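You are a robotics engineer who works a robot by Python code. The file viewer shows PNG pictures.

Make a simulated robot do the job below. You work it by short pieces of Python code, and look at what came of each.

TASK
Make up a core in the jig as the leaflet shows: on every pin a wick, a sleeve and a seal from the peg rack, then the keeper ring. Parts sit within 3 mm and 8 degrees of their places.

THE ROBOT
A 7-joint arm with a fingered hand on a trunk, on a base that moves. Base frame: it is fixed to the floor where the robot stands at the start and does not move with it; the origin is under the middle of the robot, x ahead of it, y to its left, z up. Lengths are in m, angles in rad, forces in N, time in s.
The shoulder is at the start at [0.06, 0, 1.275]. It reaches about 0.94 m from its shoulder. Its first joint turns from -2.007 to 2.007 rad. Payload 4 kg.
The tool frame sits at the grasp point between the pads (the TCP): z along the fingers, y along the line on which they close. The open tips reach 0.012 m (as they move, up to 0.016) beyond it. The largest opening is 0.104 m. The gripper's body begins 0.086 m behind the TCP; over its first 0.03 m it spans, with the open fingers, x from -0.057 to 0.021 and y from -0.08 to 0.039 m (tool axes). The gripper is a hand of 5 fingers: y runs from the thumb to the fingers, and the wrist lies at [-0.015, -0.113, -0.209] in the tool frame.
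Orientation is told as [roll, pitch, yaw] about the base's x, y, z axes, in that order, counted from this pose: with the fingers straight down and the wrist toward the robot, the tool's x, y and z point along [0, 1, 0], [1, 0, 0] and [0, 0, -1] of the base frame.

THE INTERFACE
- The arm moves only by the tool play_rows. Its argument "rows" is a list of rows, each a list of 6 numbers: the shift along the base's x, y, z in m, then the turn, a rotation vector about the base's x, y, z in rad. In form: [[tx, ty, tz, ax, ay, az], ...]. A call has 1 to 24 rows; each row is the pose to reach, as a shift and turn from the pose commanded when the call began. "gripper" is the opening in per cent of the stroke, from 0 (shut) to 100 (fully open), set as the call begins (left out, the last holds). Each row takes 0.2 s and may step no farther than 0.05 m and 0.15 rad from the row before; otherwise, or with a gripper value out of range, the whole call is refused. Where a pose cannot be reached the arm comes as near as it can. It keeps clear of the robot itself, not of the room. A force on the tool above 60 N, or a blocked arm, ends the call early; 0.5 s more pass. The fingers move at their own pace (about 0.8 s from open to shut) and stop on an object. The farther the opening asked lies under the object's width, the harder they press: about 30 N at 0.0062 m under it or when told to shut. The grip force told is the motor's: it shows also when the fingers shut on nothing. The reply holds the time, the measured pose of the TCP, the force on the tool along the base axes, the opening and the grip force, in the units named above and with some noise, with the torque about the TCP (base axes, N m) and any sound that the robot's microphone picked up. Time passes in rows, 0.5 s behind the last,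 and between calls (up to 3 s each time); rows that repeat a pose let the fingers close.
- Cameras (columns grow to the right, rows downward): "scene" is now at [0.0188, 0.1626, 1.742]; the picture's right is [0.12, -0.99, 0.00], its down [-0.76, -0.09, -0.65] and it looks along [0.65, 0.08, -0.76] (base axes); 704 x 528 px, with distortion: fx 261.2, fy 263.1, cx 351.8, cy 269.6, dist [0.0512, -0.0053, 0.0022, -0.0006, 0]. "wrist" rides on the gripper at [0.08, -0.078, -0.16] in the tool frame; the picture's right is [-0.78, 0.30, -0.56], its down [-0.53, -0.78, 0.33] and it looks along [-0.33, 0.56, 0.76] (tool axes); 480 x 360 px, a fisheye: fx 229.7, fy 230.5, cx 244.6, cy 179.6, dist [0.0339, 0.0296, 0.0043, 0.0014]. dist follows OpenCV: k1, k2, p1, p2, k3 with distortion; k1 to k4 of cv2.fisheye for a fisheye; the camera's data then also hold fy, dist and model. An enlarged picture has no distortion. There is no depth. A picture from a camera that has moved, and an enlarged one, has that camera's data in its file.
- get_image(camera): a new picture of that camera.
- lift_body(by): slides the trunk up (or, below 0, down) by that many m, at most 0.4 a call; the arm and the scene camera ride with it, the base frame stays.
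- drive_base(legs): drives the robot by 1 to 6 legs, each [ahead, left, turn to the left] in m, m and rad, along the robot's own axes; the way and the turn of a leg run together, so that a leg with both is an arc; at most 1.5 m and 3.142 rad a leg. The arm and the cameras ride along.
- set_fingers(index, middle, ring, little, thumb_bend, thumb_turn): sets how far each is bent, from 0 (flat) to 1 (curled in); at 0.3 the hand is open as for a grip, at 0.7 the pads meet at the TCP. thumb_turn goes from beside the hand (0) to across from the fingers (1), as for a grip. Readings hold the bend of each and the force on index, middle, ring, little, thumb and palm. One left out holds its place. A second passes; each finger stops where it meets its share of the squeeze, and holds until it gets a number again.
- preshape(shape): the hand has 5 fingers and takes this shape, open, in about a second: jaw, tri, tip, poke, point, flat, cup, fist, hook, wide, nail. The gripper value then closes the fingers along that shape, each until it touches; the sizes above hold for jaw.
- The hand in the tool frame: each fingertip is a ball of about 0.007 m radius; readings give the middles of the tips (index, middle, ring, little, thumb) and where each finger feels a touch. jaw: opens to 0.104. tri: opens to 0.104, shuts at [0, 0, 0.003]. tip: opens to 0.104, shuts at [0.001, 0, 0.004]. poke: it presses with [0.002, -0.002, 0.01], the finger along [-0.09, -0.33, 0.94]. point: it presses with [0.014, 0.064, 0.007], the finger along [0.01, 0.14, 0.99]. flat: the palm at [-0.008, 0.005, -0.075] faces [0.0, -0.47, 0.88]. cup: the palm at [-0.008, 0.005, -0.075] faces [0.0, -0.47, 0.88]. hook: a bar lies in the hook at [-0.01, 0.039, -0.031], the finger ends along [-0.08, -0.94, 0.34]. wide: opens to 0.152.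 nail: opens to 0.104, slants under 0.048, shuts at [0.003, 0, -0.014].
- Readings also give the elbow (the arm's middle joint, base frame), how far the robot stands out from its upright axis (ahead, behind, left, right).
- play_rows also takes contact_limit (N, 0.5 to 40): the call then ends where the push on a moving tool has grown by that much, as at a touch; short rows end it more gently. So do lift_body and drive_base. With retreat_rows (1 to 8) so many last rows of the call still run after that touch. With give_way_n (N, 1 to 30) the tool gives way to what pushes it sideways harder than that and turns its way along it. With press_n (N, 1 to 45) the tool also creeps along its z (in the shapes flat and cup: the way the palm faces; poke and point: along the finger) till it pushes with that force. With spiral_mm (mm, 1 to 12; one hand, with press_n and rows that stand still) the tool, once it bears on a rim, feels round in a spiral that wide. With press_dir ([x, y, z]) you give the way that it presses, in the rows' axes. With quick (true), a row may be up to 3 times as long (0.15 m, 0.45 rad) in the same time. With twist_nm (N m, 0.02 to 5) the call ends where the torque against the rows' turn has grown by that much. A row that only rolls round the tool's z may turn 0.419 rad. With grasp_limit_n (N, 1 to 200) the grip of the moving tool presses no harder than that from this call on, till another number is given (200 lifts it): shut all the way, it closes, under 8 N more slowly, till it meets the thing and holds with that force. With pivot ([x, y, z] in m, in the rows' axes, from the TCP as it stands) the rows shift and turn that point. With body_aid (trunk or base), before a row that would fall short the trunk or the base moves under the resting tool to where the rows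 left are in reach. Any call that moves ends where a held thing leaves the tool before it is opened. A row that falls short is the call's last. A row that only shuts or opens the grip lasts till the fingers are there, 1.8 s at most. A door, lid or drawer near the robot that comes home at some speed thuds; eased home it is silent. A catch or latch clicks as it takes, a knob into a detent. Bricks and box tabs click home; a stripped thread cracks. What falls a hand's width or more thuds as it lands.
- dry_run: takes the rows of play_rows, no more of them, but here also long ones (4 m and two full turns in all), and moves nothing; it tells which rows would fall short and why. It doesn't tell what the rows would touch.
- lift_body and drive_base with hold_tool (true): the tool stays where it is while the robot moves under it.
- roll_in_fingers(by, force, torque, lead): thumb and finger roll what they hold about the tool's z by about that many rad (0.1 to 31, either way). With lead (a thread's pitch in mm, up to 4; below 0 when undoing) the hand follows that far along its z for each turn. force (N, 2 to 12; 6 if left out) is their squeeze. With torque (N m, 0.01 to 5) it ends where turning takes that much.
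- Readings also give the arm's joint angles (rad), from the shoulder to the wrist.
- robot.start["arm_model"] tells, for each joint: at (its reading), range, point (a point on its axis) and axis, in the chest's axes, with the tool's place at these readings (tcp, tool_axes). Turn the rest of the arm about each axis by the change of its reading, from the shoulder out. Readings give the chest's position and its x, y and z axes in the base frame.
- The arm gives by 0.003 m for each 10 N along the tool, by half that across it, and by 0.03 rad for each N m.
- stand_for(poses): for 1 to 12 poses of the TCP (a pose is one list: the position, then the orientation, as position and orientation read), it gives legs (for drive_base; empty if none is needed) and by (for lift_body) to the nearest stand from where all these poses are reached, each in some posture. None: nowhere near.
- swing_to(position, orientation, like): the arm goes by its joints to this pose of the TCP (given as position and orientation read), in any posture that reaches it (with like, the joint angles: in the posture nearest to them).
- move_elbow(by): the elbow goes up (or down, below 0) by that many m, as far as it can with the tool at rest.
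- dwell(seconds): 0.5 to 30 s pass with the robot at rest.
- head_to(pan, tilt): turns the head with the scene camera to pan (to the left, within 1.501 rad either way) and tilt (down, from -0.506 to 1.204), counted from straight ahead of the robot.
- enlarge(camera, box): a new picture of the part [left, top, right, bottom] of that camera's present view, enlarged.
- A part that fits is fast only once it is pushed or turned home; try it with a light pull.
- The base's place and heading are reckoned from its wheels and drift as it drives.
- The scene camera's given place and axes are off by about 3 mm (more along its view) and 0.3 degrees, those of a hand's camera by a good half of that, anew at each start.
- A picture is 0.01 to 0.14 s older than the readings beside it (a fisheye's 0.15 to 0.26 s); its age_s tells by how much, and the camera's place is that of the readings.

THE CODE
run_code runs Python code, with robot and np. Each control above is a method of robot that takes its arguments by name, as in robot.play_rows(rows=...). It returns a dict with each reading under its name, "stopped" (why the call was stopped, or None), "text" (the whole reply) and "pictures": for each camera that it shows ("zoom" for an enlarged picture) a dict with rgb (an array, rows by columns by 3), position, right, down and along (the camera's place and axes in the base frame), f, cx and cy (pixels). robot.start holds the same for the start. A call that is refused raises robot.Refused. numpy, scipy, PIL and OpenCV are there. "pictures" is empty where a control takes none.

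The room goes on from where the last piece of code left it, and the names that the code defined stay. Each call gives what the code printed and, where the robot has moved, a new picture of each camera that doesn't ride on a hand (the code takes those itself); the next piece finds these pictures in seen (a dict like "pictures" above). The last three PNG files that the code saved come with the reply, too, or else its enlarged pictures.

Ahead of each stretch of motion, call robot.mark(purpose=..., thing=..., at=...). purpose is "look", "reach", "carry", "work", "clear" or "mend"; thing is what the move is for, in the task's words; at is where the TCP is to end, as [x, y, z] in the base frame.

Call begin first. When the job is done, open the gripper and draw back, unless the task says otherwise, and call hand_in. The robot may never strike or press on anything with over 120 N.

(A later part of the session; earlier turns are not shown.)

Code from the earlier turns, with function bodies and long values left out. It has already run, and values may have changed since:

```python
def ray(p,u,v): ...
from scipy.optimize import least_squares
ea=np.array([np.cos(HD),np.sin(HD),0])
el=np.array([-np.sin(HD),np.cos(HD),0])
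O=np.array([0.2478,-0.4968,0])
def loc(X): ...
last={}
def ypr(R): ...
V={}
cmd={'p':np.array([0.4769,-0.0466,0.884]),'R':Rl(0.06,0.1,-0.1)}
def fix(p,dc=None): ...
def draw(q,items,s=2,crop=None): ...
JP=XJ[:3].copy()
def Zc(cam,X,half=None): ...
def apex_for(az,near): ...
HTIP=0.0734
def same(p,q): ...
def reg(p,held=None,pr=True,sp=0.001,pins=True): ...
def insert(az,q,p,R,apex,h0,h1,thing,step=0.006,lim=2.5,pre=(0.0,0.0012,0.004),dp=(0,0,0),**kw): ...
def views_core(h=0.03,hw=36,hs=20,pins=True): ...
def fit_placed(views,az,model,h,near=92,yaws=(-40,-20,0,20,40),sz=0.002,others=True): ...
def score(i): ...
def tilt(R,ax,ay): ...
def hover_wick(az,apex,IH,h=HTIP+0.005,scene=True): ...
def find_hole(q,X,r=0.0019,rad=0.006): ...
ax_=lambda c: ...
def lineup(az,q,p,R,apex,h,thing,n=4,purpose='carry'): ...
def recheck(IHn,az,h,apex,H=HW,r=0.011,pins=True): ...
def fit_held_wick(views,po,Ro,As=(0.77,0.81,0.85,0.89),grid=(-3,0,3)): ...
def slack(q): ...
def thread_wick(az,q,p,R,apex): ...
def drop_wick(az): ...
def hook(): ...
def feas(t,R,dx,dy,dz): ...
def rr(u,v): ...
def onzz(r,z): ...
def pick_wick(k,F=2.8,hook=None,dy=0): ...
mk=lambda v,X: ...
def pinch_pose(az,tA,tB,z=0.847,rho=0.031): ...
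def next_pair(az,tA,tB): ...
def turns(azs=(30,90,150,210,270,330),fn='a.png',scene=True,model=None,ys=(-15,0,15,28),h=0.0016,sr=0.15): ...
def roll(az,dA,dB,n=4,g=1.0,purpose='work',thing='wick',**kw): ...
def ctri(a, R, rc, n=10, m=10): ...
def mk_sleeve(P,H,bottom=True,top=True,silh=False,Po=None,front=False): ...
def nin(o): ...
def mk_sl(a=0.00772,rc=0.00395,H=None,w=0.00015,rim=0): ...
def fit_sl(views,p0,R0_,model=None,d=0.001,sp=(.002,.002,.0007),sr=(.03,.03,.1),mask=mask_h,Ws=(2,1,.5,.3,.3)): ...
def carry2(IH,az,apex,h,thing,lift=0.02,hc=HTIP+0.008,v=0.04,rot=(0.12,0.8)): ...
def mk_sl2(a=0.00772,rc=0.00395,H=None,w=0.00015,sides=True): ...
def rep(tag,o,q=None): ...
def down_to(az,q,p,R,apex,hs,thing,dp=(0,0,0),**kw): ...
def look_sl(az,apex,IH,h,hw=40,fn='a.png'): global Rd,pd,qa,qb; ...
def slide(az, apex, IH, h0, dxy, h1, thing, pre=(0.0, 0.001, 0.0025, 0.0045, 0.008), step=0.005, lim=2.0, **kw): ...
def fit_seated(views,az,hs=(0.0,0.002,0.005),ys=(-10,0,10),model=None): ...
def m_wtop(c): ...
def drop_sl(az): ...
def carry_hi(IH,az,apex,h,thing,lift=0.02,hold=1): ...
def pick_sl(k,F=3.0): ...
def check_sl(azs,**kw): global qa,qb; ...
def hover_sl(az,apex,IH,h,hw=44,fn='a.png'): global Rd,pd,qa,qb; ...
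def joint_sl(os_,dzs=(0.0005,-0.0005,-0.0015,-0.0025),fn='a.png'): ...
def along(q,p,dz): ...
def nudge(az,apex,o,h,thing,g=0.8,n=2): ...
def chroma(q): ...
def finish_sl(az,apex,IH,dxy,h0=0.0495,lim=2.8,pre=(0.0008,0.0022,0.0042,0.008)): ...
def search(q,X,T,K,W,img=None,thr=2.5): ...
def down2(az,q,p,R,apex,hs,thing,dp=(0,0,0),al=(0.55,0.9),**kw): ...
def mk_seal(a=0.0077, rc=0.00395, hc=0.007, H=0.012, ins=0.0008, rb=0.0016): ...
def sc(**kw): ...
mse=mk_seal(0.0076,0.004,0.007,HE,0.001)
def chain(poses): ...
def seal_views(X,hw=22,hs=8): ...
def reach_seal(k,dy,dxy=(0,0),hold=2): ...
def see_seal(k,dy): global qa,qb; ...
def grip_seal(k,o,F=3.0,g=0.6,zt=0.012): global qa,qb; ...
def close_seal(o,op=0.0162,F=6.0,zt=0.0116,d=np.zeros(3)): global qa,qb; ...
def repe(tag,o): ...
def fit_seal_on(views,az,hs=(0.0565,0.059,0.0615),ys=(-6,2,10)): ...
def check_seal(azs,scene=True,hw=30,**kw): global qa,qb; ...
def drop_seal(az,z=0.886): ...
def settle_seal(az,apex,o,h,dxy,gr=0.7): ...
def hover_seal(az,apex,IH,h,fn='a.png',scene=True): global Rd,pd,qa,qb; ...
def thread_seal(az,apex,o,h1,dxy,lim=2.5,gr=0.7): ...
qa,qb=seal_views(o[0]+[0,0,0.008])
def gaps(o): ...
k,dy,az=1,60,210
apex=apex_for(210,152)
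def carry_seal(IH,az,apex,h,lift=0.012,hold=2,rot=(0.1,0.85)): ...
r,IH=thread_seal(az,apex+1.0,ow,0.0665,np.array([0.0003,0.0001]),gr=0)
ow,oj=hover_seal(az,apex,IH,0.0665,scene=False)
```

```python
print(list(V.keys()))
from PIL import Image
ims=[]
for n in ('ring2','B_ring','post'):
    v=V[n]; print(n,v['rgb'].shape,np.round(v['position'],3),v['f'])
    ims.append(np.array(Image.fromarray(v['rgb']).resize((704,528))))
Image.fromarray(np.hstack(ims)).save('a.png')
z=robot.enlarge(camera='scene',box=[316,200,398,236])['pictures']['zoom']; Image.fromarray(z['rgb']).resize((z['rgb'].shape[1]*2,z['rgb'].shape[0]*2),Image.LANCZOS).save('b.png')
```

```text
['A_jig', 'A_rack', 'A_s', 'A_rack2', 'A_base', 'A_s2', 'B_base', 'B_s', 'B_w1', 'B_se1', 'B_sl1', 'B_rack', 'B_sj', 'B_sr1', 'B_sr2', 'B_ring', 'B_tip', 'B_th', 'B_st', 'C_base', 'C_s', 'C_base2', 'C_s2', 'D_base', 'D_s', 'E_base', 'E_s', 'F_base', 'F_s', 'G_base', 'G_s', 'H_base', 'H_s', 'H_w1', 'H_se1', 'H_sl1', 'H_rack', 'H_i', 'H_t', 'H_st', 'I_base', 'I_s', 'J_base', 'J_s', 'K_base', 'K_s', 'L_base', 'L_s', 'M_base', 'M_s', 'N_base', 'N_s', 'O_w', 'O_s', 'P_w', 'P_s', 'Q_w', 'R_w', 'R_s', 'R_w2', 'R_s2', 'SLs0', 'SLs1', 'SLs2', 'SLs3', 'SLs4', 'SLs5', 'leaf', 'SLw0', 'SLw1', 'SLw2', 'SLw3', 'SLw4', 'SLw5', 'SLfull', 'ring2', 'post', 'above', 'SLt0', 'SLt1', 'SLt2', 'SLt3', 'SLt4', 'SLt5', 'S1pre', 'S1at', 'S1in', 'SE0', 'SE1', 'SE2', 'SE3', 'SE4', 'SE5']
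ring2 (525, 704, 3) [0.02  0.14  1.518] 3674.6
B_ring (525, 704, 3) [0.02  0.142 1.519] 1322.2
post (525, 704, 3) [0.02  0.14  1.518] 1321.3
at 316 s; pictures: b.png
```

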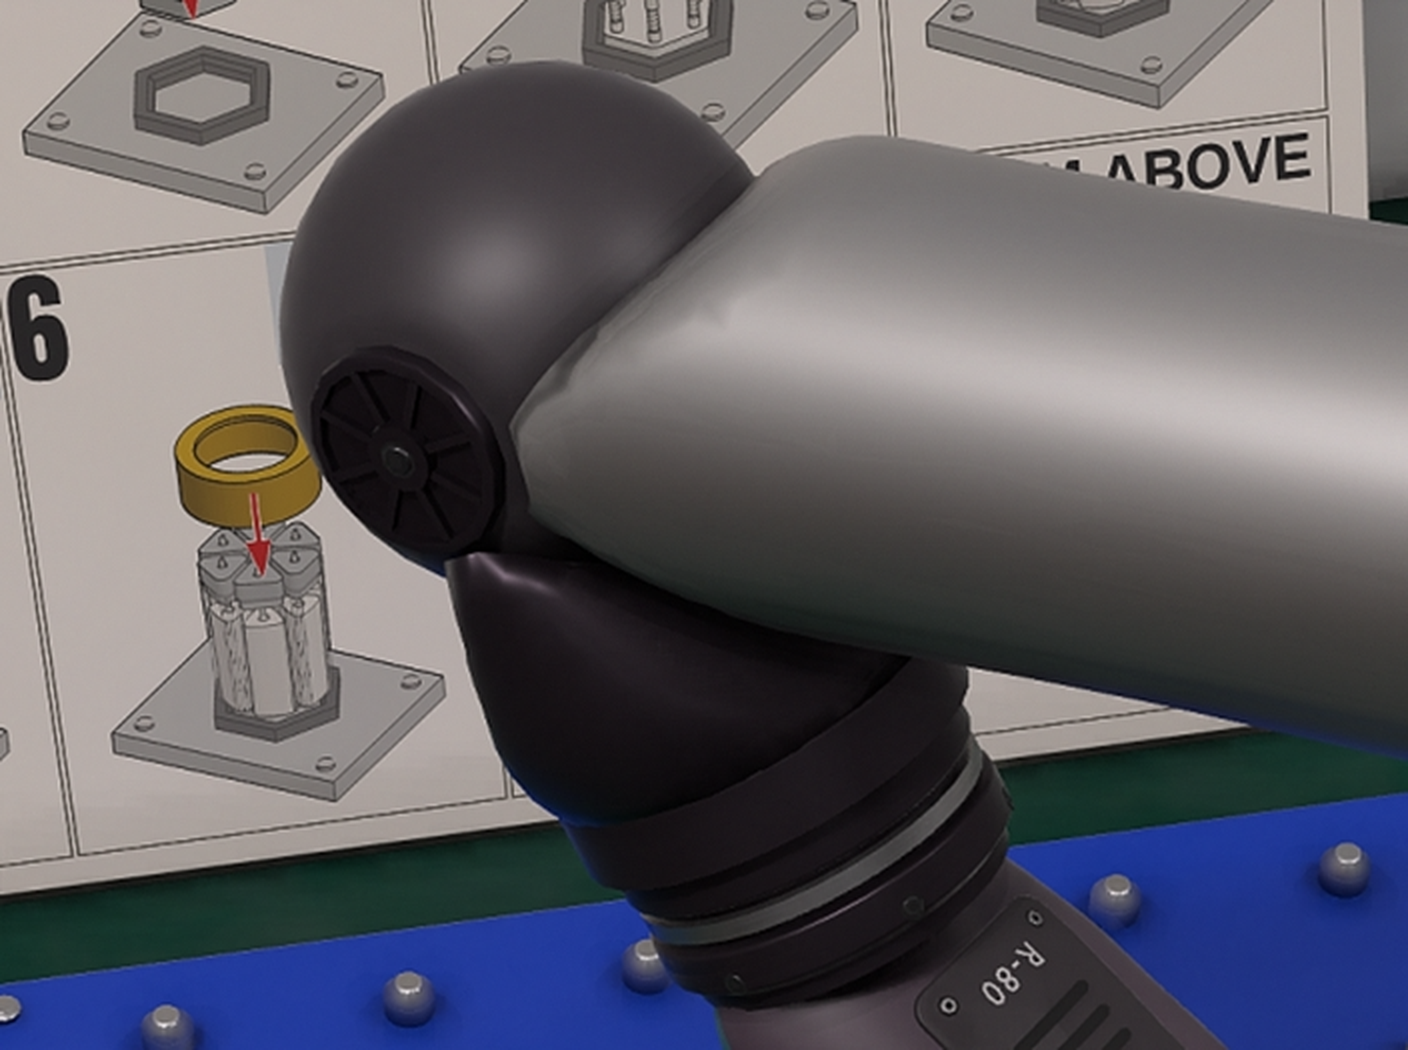

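```python
def up(v,s=2): im=Image.fromarray(v['rgb']); return im.resize((im.width*s,im.height*s),Image.LANCZOS)
up(V['ring2']).save('r1.png'); up(V['leaf']).save('r2.png'); up(V['above']).save('r3.png')
```

```text
at 316 s; pictures: r1.png, r2.png, r3.png
```

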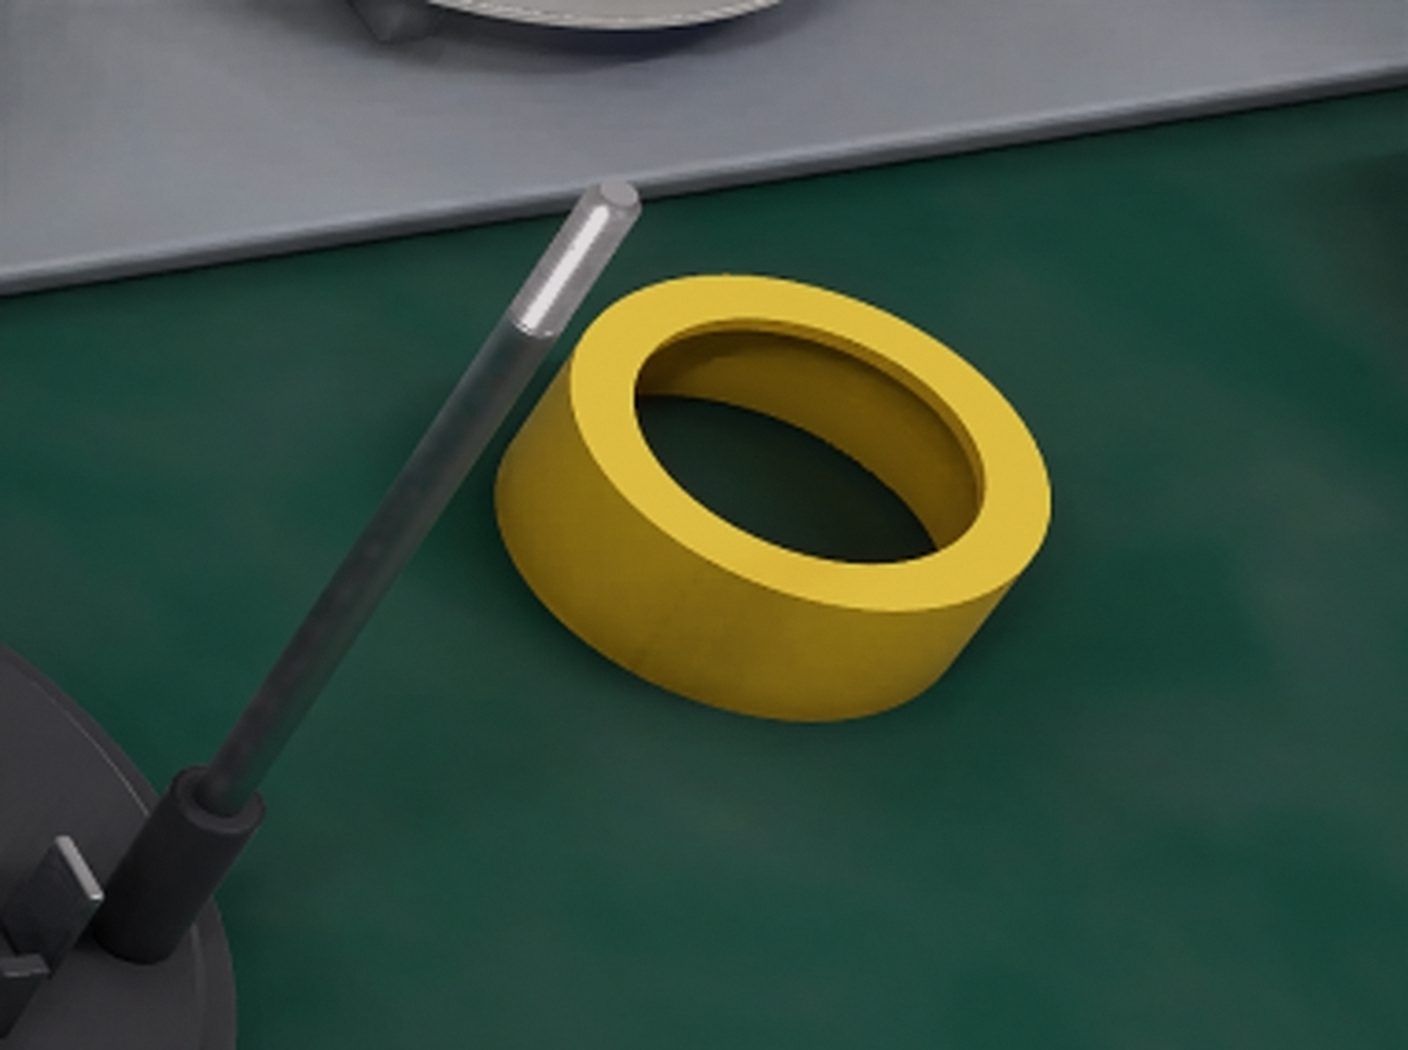

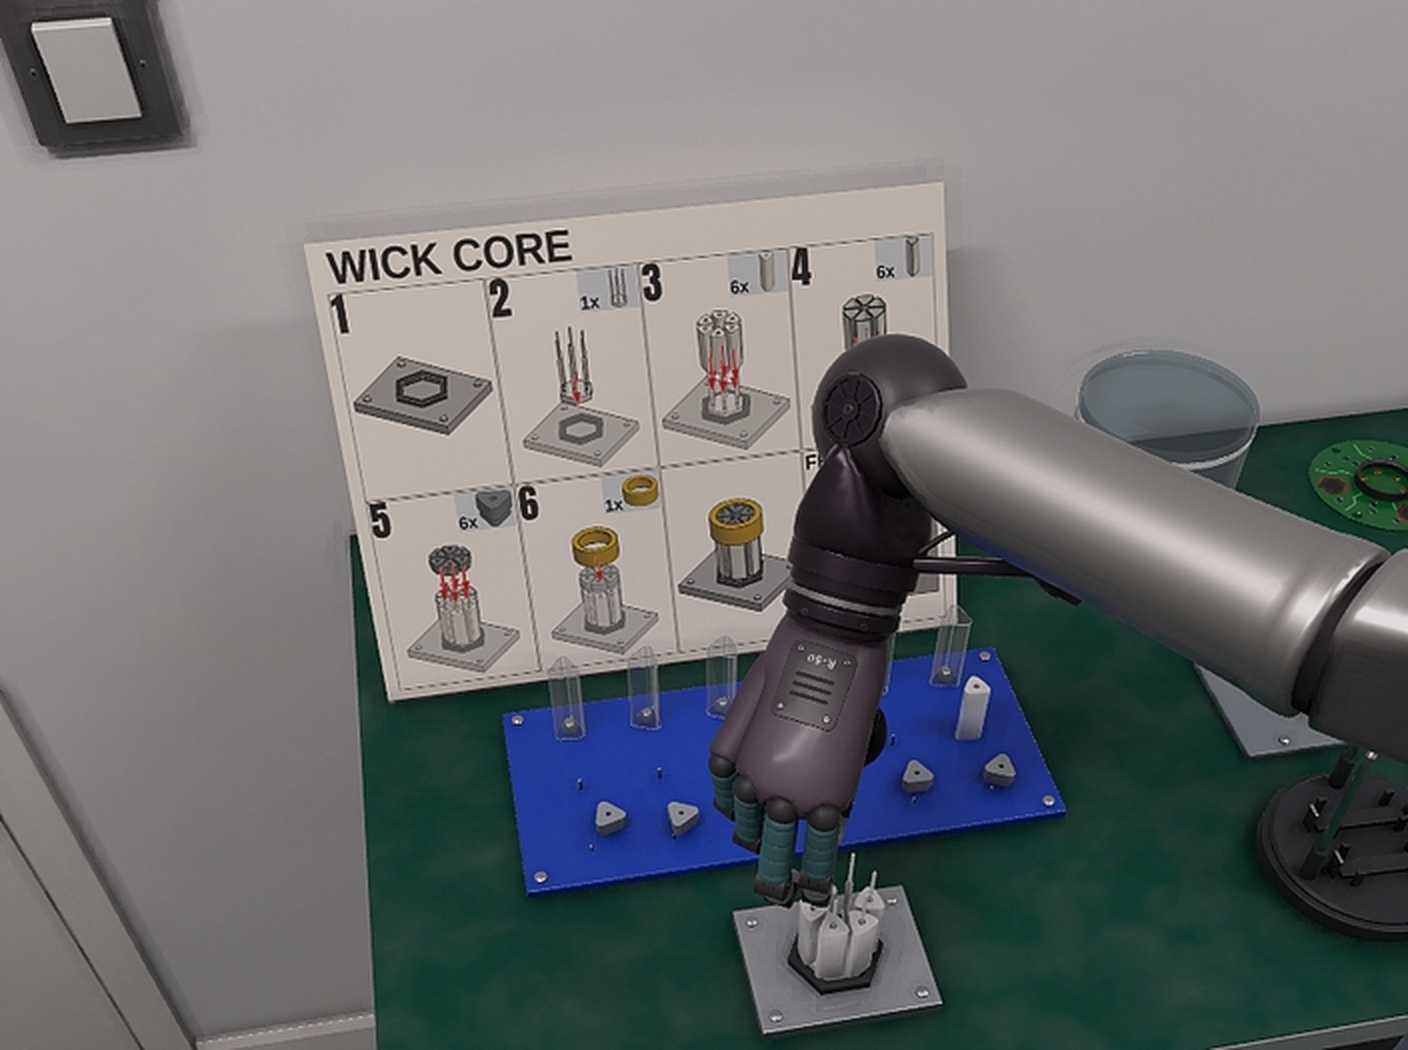

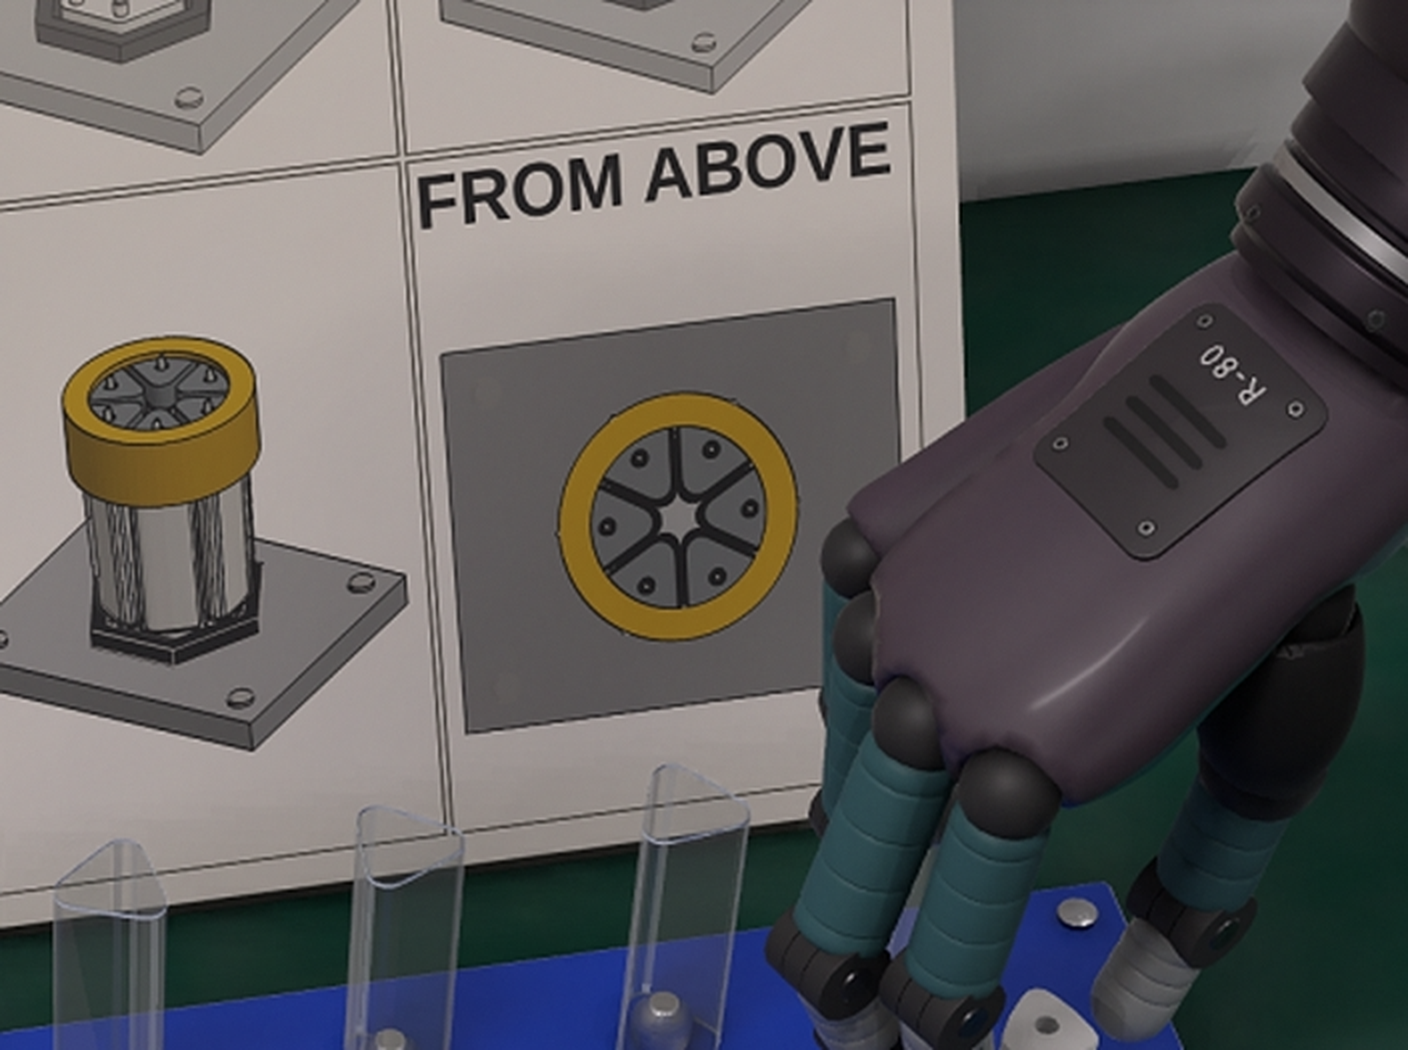

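```python
q=fix(V['ring2'])
def P2(L): return (np.array(L,float)+0.5)/2-0.5
outer=P2([(570,372),(600,310),(730,274),(850,296),(980,370),(1051,495),(1020,572),(900,611),(760,585),(640,500)])
inner=P2([(634,392),(660,342),(750,318),(860,340),(950,400),(986,480),(960,538),(865,563),(760,540),(670,475)])
bot=P2([(495,495),(520,565),(620,655),(720,705),(810,721),(880,712),(925,685)])
ibot=P2([(640,395),(720,402),(800,428),(870,470),(915,513),(938,548)])
ZT=0.783
def fitc(px,z,c=None):
    X=np.array([onzz(ray(q,*u),z) for u in px])[:,:2]
    s=least_squares(lambda x:np.linalg.norm(X-(x[:2] if c is None else c),axis=1)-x[2],np.r_[X.mean(0),0.03]); return s.x,np.std(s.fun)*1000
def res(x):
    c=x[:2]; f=lambda px,z,r:np.linalg.norm(np.array([onzz(ray(q,*u),z) for u in px])[:,:2]-c,axis=1)-r
    return np.r_[f(outer,ZT+x[2],x[3]),f(inner,ZT+x[2],x[4]),f(bot,ZT,x[3]),f(ibot,ZT,x[5])]*1000
s=least_squares(res,[0.56,-0.52,0.025,0.03,0.022,0.028]); print(np.round(s.x*1000,2),np.round(s.fun,2))
RC=s.x[:2].copy(); RH,RO,RI,RB=s.x[2:]
lip=P2([(700,337),(750,331),(850,350),(930,398),(975,470)])
print([round((ZT+RH-least_squares(lambda z:np.linalg.norm(onzz(ray(q,*u),z[0])[:2]-RC)-RI,[ZT+RH-0.002]).x[0])*1000,1) for u in lip])
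```

```text
[ 569.02 -526.28   21.71   29.33   21.59   27.29] [ 0.19  0.4  -0.12 -0.06  0.08 -0.18 -0.    0.24  0.52 -1.12  0.01  0.01 -0.31  0.16  0.3  -0.27 -0.16 -0.09  0.34  0.01  0.32  0.02 -0.8   0.21  0.52  0.3
 -0.5   0.05 -0.09 -0.01  0.01  0.04  0.01]
[np.float64(3.4), np.float64(2.8), np.float64(2.0), np.float64(1.7), np.float64(2.4)]
at 316 s; pictures: none, as the robot has not moved
```

```python
k,dy,az=3,60,330; apex=apex_for(330,-88)
print(apex)
ZE=0.8021
o=reach_seal(k,dy,dxy=(-0.0003,0))
```

```text
-87.75604205373406
Traceback (most recent call last):
  File "code205", line 4, in <module>
    o=reach_seal(k,dy,dxy=(-0.0003,0))
  File "code163", line 8, in reach_seal
    mark('reach','seal',t)
    ~~~~^^^^^^^^^^^^^^^^^^
  File "code12", line 13, in mark
    def mark(p,t,at): robot.mark(purpose=p,thing=t,at=[round(float(x),4) for x in glob(at)])
                                                                                  ~~~~^^^^
  File "code10", line 6, in glob
    def glob(x): return np.array(x)@RB.T+O
                        ~~~~~~~~~~~^~~~~
ValueError: matmul: Input operand 1 does not have enough dimensions (has 0, gufunc core with signature (n?,k),(k,m?)->(n?,m?) requires 1)
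at 316 s; pictures: none, as the robot has not moved
```

```python
import types,dis,linecache
RING=dict(c=RC.copy(),H=float(RH),ro=float(RO),ri=float(RI),rb=float(RB))
mine={'RB','RC','RH','RO','RI','res','s','q','outer','inner','bot','ibot','lip','ZT','up','P2','top','foot','tip','c','d','z','R','fitc','src','gaps','y0','dyy','ims','v','n','j','y','f','px','oo','dz','o2','o3','p0','r','ZE0'}
def gl(code):
    out={i.argval for i in dis.get_instructions(code) if i.opname=='LOAD_GLOBAL'}
    for k_ in code.co_consts:
        if isinstance(k_,types.CodeType): out|=gl(k_)
    return out
for n_,f_ in list(globals().items()):
    if isinstance(f_,types.FunctionType) and f_.__code__.co_filename.startswith('code'):
        u_=gl(f_.__code__)&mine
        if u_: print(n_,f_.__code__.co_filename,u_)
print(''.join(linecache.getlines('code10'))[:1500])
```

```text
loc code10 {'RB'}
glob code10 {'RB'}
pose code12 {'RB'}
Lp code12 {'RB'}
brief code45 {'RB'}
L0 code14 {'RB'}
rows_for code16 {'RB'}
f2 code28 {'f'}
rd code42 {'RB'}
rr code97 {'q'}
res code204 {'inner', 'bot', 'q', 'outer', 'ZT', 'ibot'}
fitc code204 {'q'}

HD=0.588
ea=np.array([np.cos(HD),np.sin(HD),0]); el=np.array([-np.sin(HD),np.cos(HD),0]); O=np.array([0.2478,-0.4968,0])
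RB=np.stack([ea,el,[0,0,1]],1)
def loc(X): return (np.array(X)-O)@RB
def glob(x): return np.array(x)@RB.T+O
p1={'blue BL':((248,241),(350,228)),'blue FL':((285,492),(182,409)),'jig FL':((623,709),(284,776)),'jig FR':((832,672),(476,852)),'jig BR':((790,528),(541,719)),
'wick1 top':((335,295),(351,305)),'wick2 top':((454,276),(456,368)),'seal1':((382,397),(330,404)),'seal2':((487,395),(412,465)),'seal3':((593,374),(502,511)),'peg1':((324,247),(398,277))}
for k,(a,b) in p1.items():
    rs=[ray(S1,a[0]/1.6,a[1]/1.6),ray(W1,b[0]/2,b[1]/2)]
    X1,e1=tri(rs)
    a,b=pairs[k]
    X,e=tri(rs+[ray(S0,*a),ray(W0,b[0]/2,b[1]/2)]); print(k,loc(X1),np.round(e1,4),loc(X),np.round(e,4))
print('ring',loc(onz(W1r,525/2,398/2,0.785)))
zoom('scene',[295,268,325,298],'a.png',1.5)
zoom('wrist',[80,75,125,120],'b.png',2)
at 316 s; pictures: none, as the robot has not moved
```

```python
RB=np.stack([ea,el,[0,0,1]],1); print(ea,el,O,np.round(loc(last['position']),4),cmd['p'])
assert np.linalg.norm(loc(last['position'])-cmd['p'])<0.003
o=reach_seal(k,dy,dxy=(-0.0003,0))
```

```text
[0.8321 0.5547 0.    ] [-0.5547  0.8321  0.    ] [ 0.2478 -0.4968  0.    ] [ 0.4812 -0.0111  0.8873] [ 0.4814 -0.0101  0.887 ]
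t 317.7 tcp [ 0.5472 -0.0153  0.8931] [169.38   0.23   0.06] err [ 0.5 -1.4  0.1] F [ 0.2 -0.1  0.1] open 0.0267 ff [0.0, 0.0, 0.1]
t 321.8 tcp [ 0.6263 -0.0185  0.8008] [75.69  0.23 -0.17] err [-0.3 -0.1 -1.3] F [ 0.2 -0.6 -0. ] open 0.0267 ff [0.0, 0.0, 0.0]
seal foot in tool [-0.2  2.  12.4] yaw 0.4 [(151, 188)] sd [0.26 0.16 0.43 0.27 0.25 0.45]
at 322 s; pictures: scene, a.png
```

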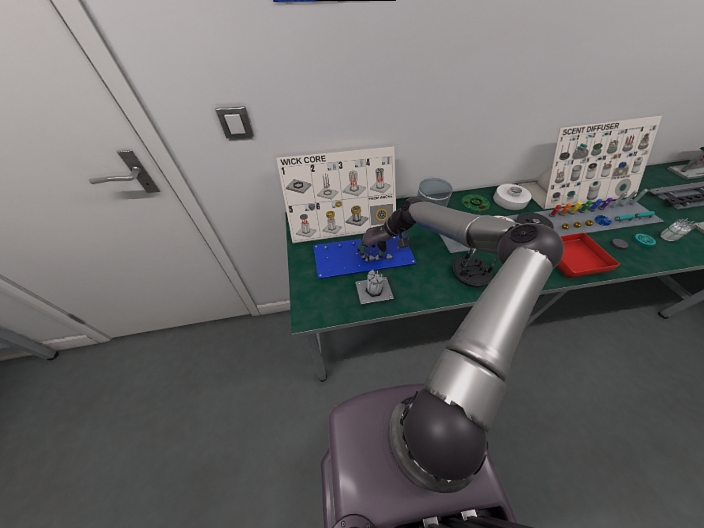

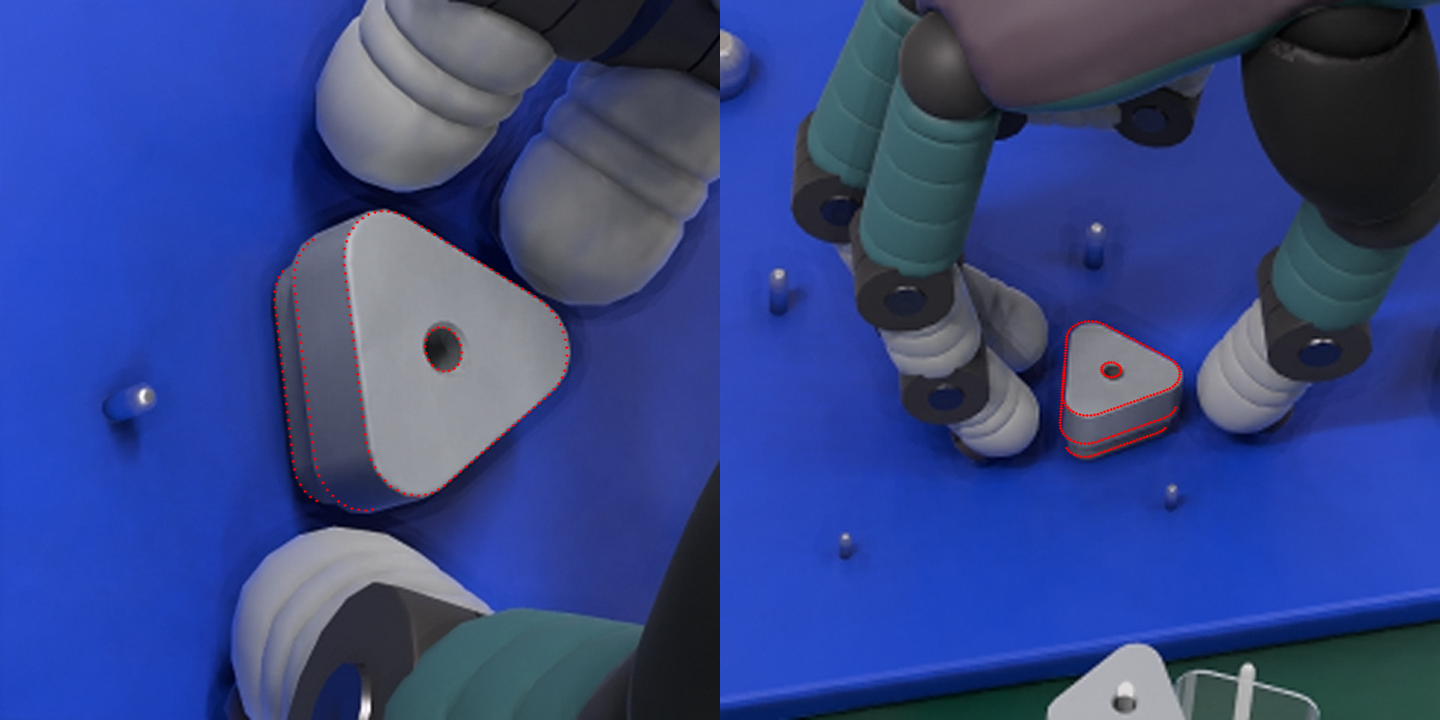

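```python
IH=close_seal(o,op=0.0153,F=3.5,zt=0.0122); print(gaps((qa['tcp']+qa['R']@IH[0],qa['R']@IH[1])))
def scene_core(azs,fn='b.png',hs=(0.057,),ys=(-4,2,8)):
    g=reg(Zc('scene',JP+[0,0,0.025],30),pins=True,pr=False); qs=same(Zc('scene',JP+[0,0,0.058],7),g); it=[]
    for a in azs: it.append((mse,*fit_seal_on([qs],a,hs=hs,ys=ys)))
    Image.fromarray(np.hstack([draw(qs,it,1.6)[:,140:990],draw(qs,[],1.6)[:,140:990]])).save(fn); return qs
qs=scene_core([30,90,150,210])
```

```text
t 323.3 tcp [ 0.6263 -0.0185  0.8009] [75.69  0.23 -0.17] err [-0.3 -0.1 -1.2] F [-0.1 -0.2  0.1] open 0.0184 ff [1.1, 0.8, 1.8]
  > touch: [[0.007, 0.0082, 0.0038], [-0.0062, 0.0087, 0.0033], -, -, [-0.0003, -0.0097, 0.0022]]
[[0.0085, 0.0133, 0.0041], [-0.0084, 0.0147, 0.0026], [0.0001, -0.0169, 0.0027]]
held [-0.1  1.4 12.1] turn [-1.1  2.3 17.5] [(108, 136)] sd [0.32 0.24 0.51 0.97 0.55 0.7 ]
(array([-0.1,  1.4, 12.1]), [(np.float64(4.53), np.float64(8.2)), (np.float64(5.33), np.float64(10.2)), (np.float64(7.48), np.float64(8.7))])
seal 30 foot height 57.0 off [0.  0.1] turn [ 1.1 -0.5  3.6] [(114, 169)]
seal 90 foot height 57.5 off [ 0.1 -0.1] turn [0.6 0.6 2.9] [(111, 209)]
seal 150 foot height 56.9 off [-0.   0.1] turn [ 1.3 -0.3 -0.8] [(135, 198)]
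seal 210 foot height 57.5 off [-0.  -0.2] turn [0.2 1.6 7.3] [(109, 240)]
at 323 s; pictures: scene, a.png, b.png
```

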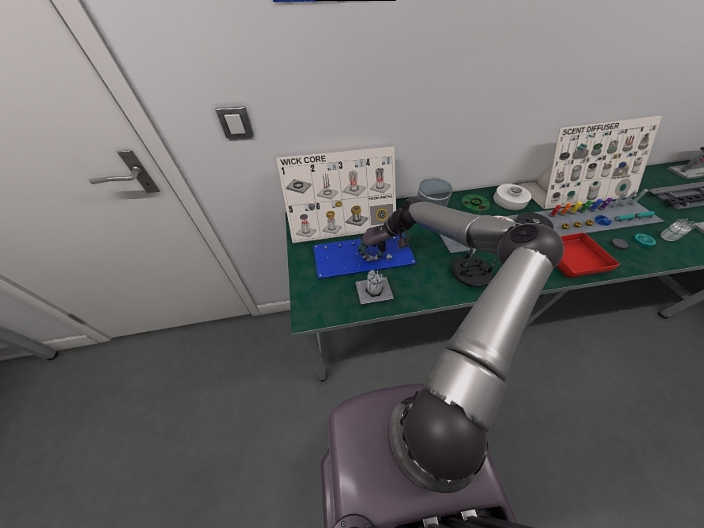

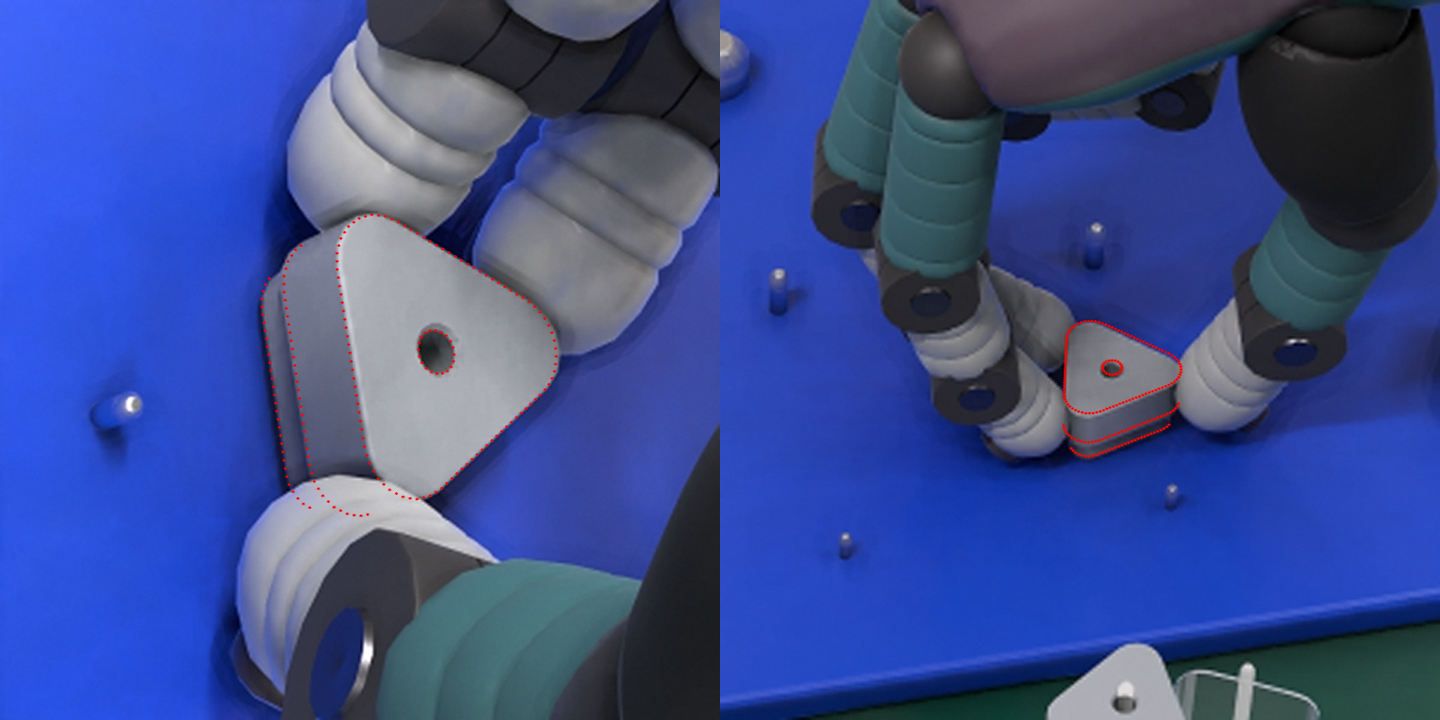

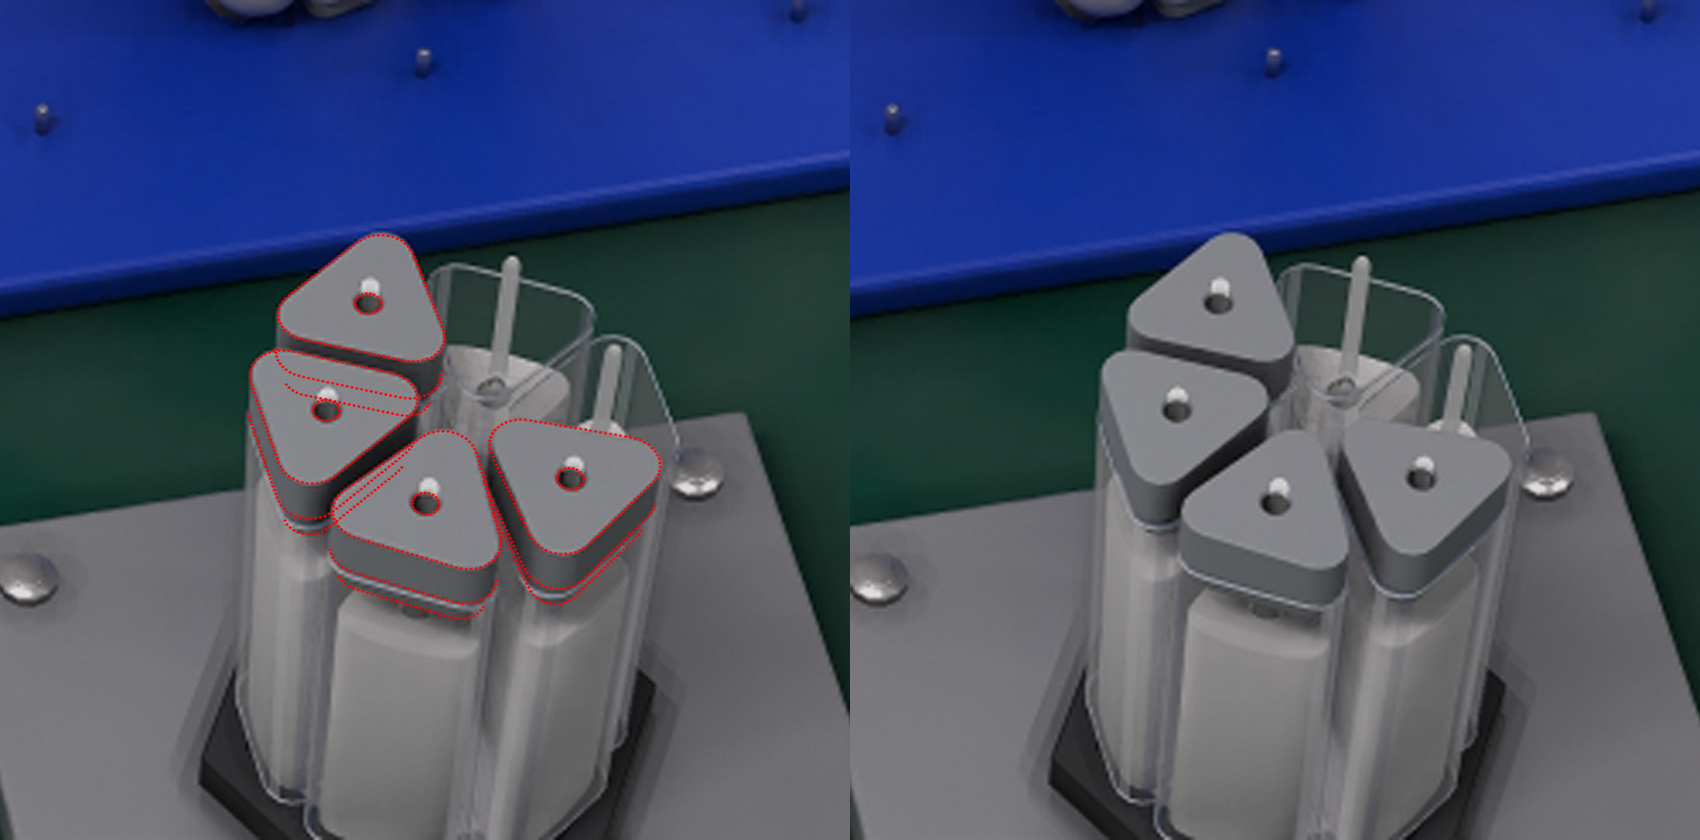

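```python
IH=(np.array([0.0002,0.0008,0.0115]),IH[1])
r=carry_seal(IH,az,apex+1.0,HTIP+0.004); ow,oj=hover_seal(az,apex,IH,HTIP+0.004); print(gaps(ow),last['joint angles'])
```

```text
22 rows [-28.3  -0.7  -1.4]
t 329.4 tcp [ 0.5089 -0.0091  0.8857] [-28.25  -0.69  -1.32] err [-0.8  0.1 -1.5] F [ 0.2  0.1 -0.2] open 0.0153 ff [1.3, 1.5, 2.8]
  > touch: [[0.0078, 0.0073, 0.0038], [-0.0062, 0.0085, 0.0033], -, -, [-0.0003, -0.0106, 0.003]]
reg wrist [-1.08  0.32 -0.44] [ 0.08 -0.08  0.01] [(227, 382)]
w foot off [-1.38  1.39 -0.44] [ 1.  -0.2  3.4] [(115, 143)] in tool [ 1.1  0.1 11.5]
j foot off [-1.09  0.72 -1.43] [ 1.  -0.7  4. ] [(111, 131), (5, 6)] in tool [ 0.7  0.6 12.5]
j2 foot off [-1.4   1.54 -0.32] [ 1.3 -0.4  3.8] [(111, 130)] in tool [ 1.3 -0.  11.4]
(array([ 1.1,  0.1, 11.5]), [(np.float64(6.05), np.float64(7.8)), (np.float64(4.81), np.float64(8.6)), (np.float64(6.15), np.float64(8.1))]) [-0.822, 0.539, -0.843, 2.115, -0.047, 0.11, 0.698]
at 329 s; pictures: scene, a.png
```

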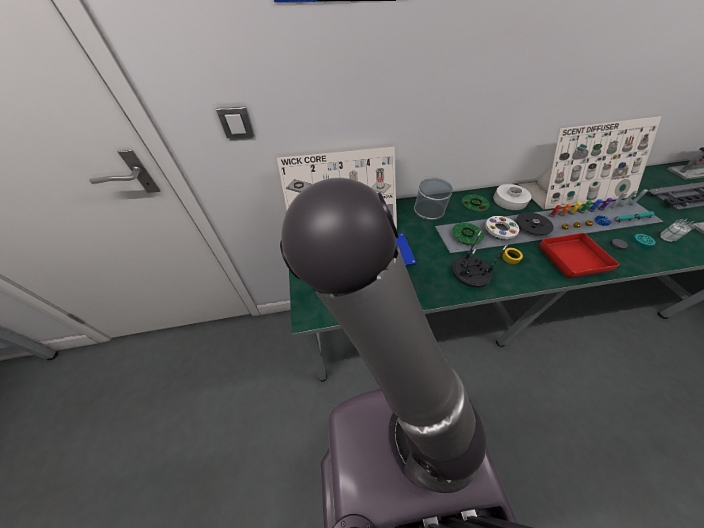

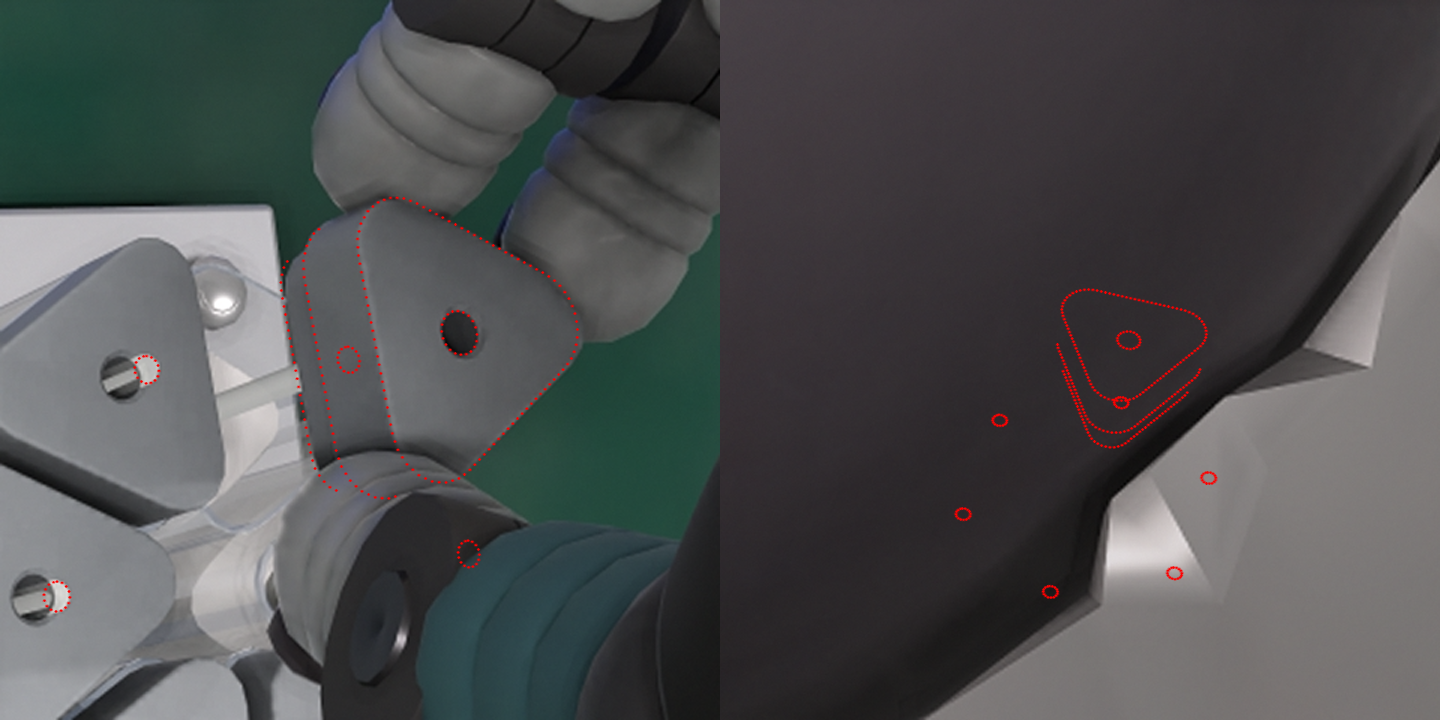

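```python
V['ring3']=Zc('scene',np.r_[RING['c'],0.795],14); V['post3']=Zc('scene',np.r_[0.54,-0.47,0.83],70)
IH=settle_seal(az,apex+1.0,(along(qa,ow[0],0.00025),ow[1]),HTIP+0.002,np.array([0.0010,-0.0011]),gr=0.8)
ow,oj=hover_seal(az,apex,IH,HTIP+0.002,scene=False); print(gaps(ow),last['joint angles'])
```

```text
t 330.8 tcp [ 0.5102 -0.0105  0.885 ] [-30.19  -0.97  -2.18] err [-0.5 -0.3 -0.4] F [ 0.1  0.3 -0.2] open 0.0165 ff [1.6, 1.2, 2.7]
  > touch: [[0.0085, 0.0077, 0.0038], [-0.0055, 0.009, 0.0031], -, -, [0.0, -0.01, 0.0033]]
reg wrist [-1.28  0.35 -0.31] [ 0.05 -0.06  0.01] [(232, 387)]
w foot off [-0.48  0.2   0.08] [0.5 0.5 2.2] [(131, 147)] in tool [ 1.   0.2 11.3]
(array([ 1. ,  0.2, 11.3]), [(np.float64(6.92), np.float64(8.3)), (np.float64(5.6), np.float64(9.0)), (np.float64(5.94), np.float64(7.5))]) [-0.866, 0.576, -0.885, 2.103, -0.031, 0.134, 0.731]
at 331 s; pictures: scene, a.png
```

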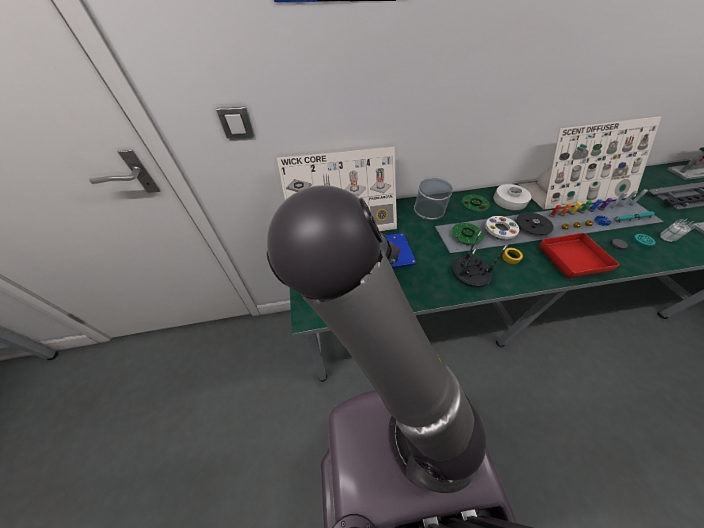

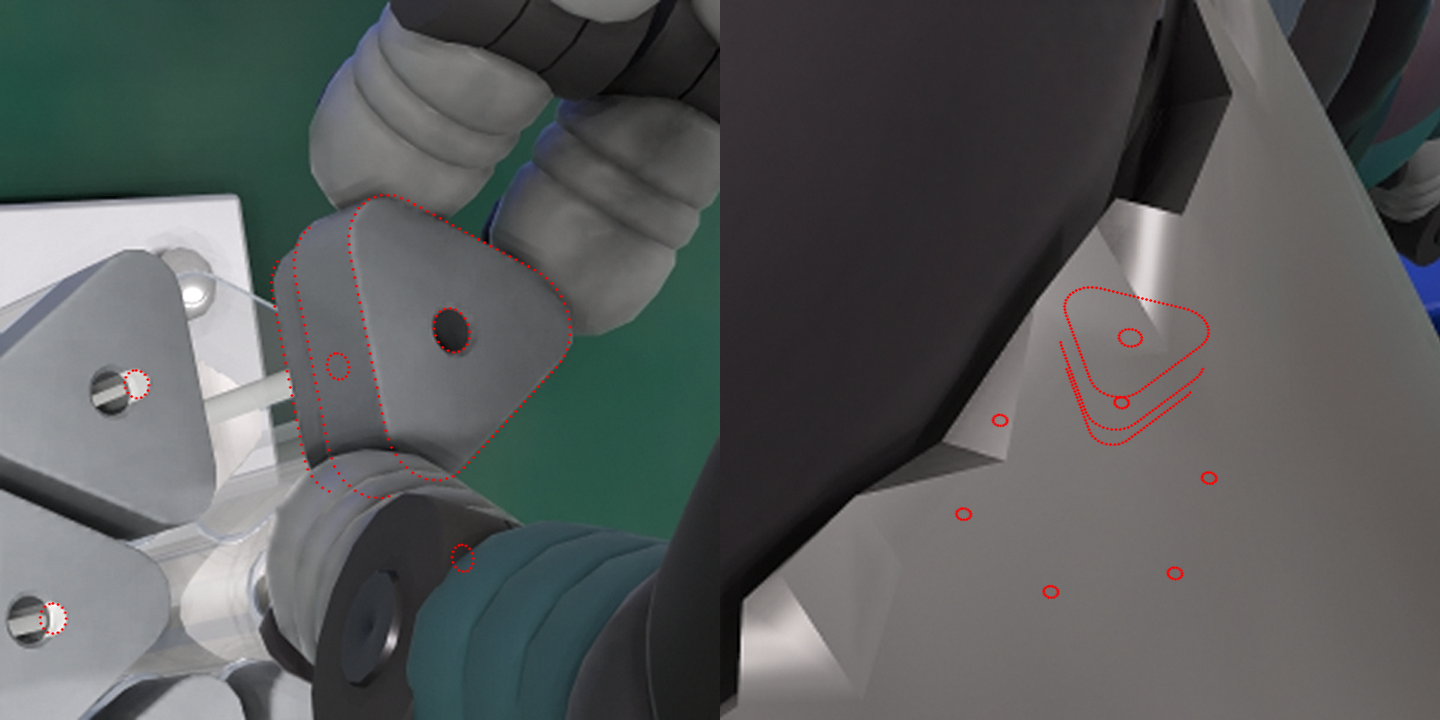

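```python
r,IH=thread_seal(az,apex+1.0,ow,0.067,np.array([0.0003,-0.0001]),gr=0.7)
ow,oj=hover_seal(az,apex,IH,0.067,scene=False); print(gaps(ow))
```

```text
t 332.4 tcp [ 0.5104 -0.0103  0.8782] [-31.11  -1.32  -2.23] err [-0.3 -0.2  1.3] F [ 0.2 -0.3  0. ] open 0.0157 ff [1.5, 1.2, 2.6]
  > touch: [[0.0083, 0.0075, 0.0034], [-0.0067, 0.0082, 0.0026], -, -, [0.0016, -0.0096, 0.0034]]
reg wrist [-1.84  0.28  0.46] [ 0.08 -0.03  0.06] [(216, 357)]
w foot off [-0.65  0.    0.71] [0.  0.4 0.7] [(127, 143)] in tool [ 1.   0.2 11.3]
(array([ 1. ,  0.2, 11.3]), [(np.float64(6.76), np.float64(7.0)), (np.float64(4.95), np.float64(8.1)), (np.float64(5.98), np.float64(7.5))])
at 332 s; pictures: scene, a.png
```

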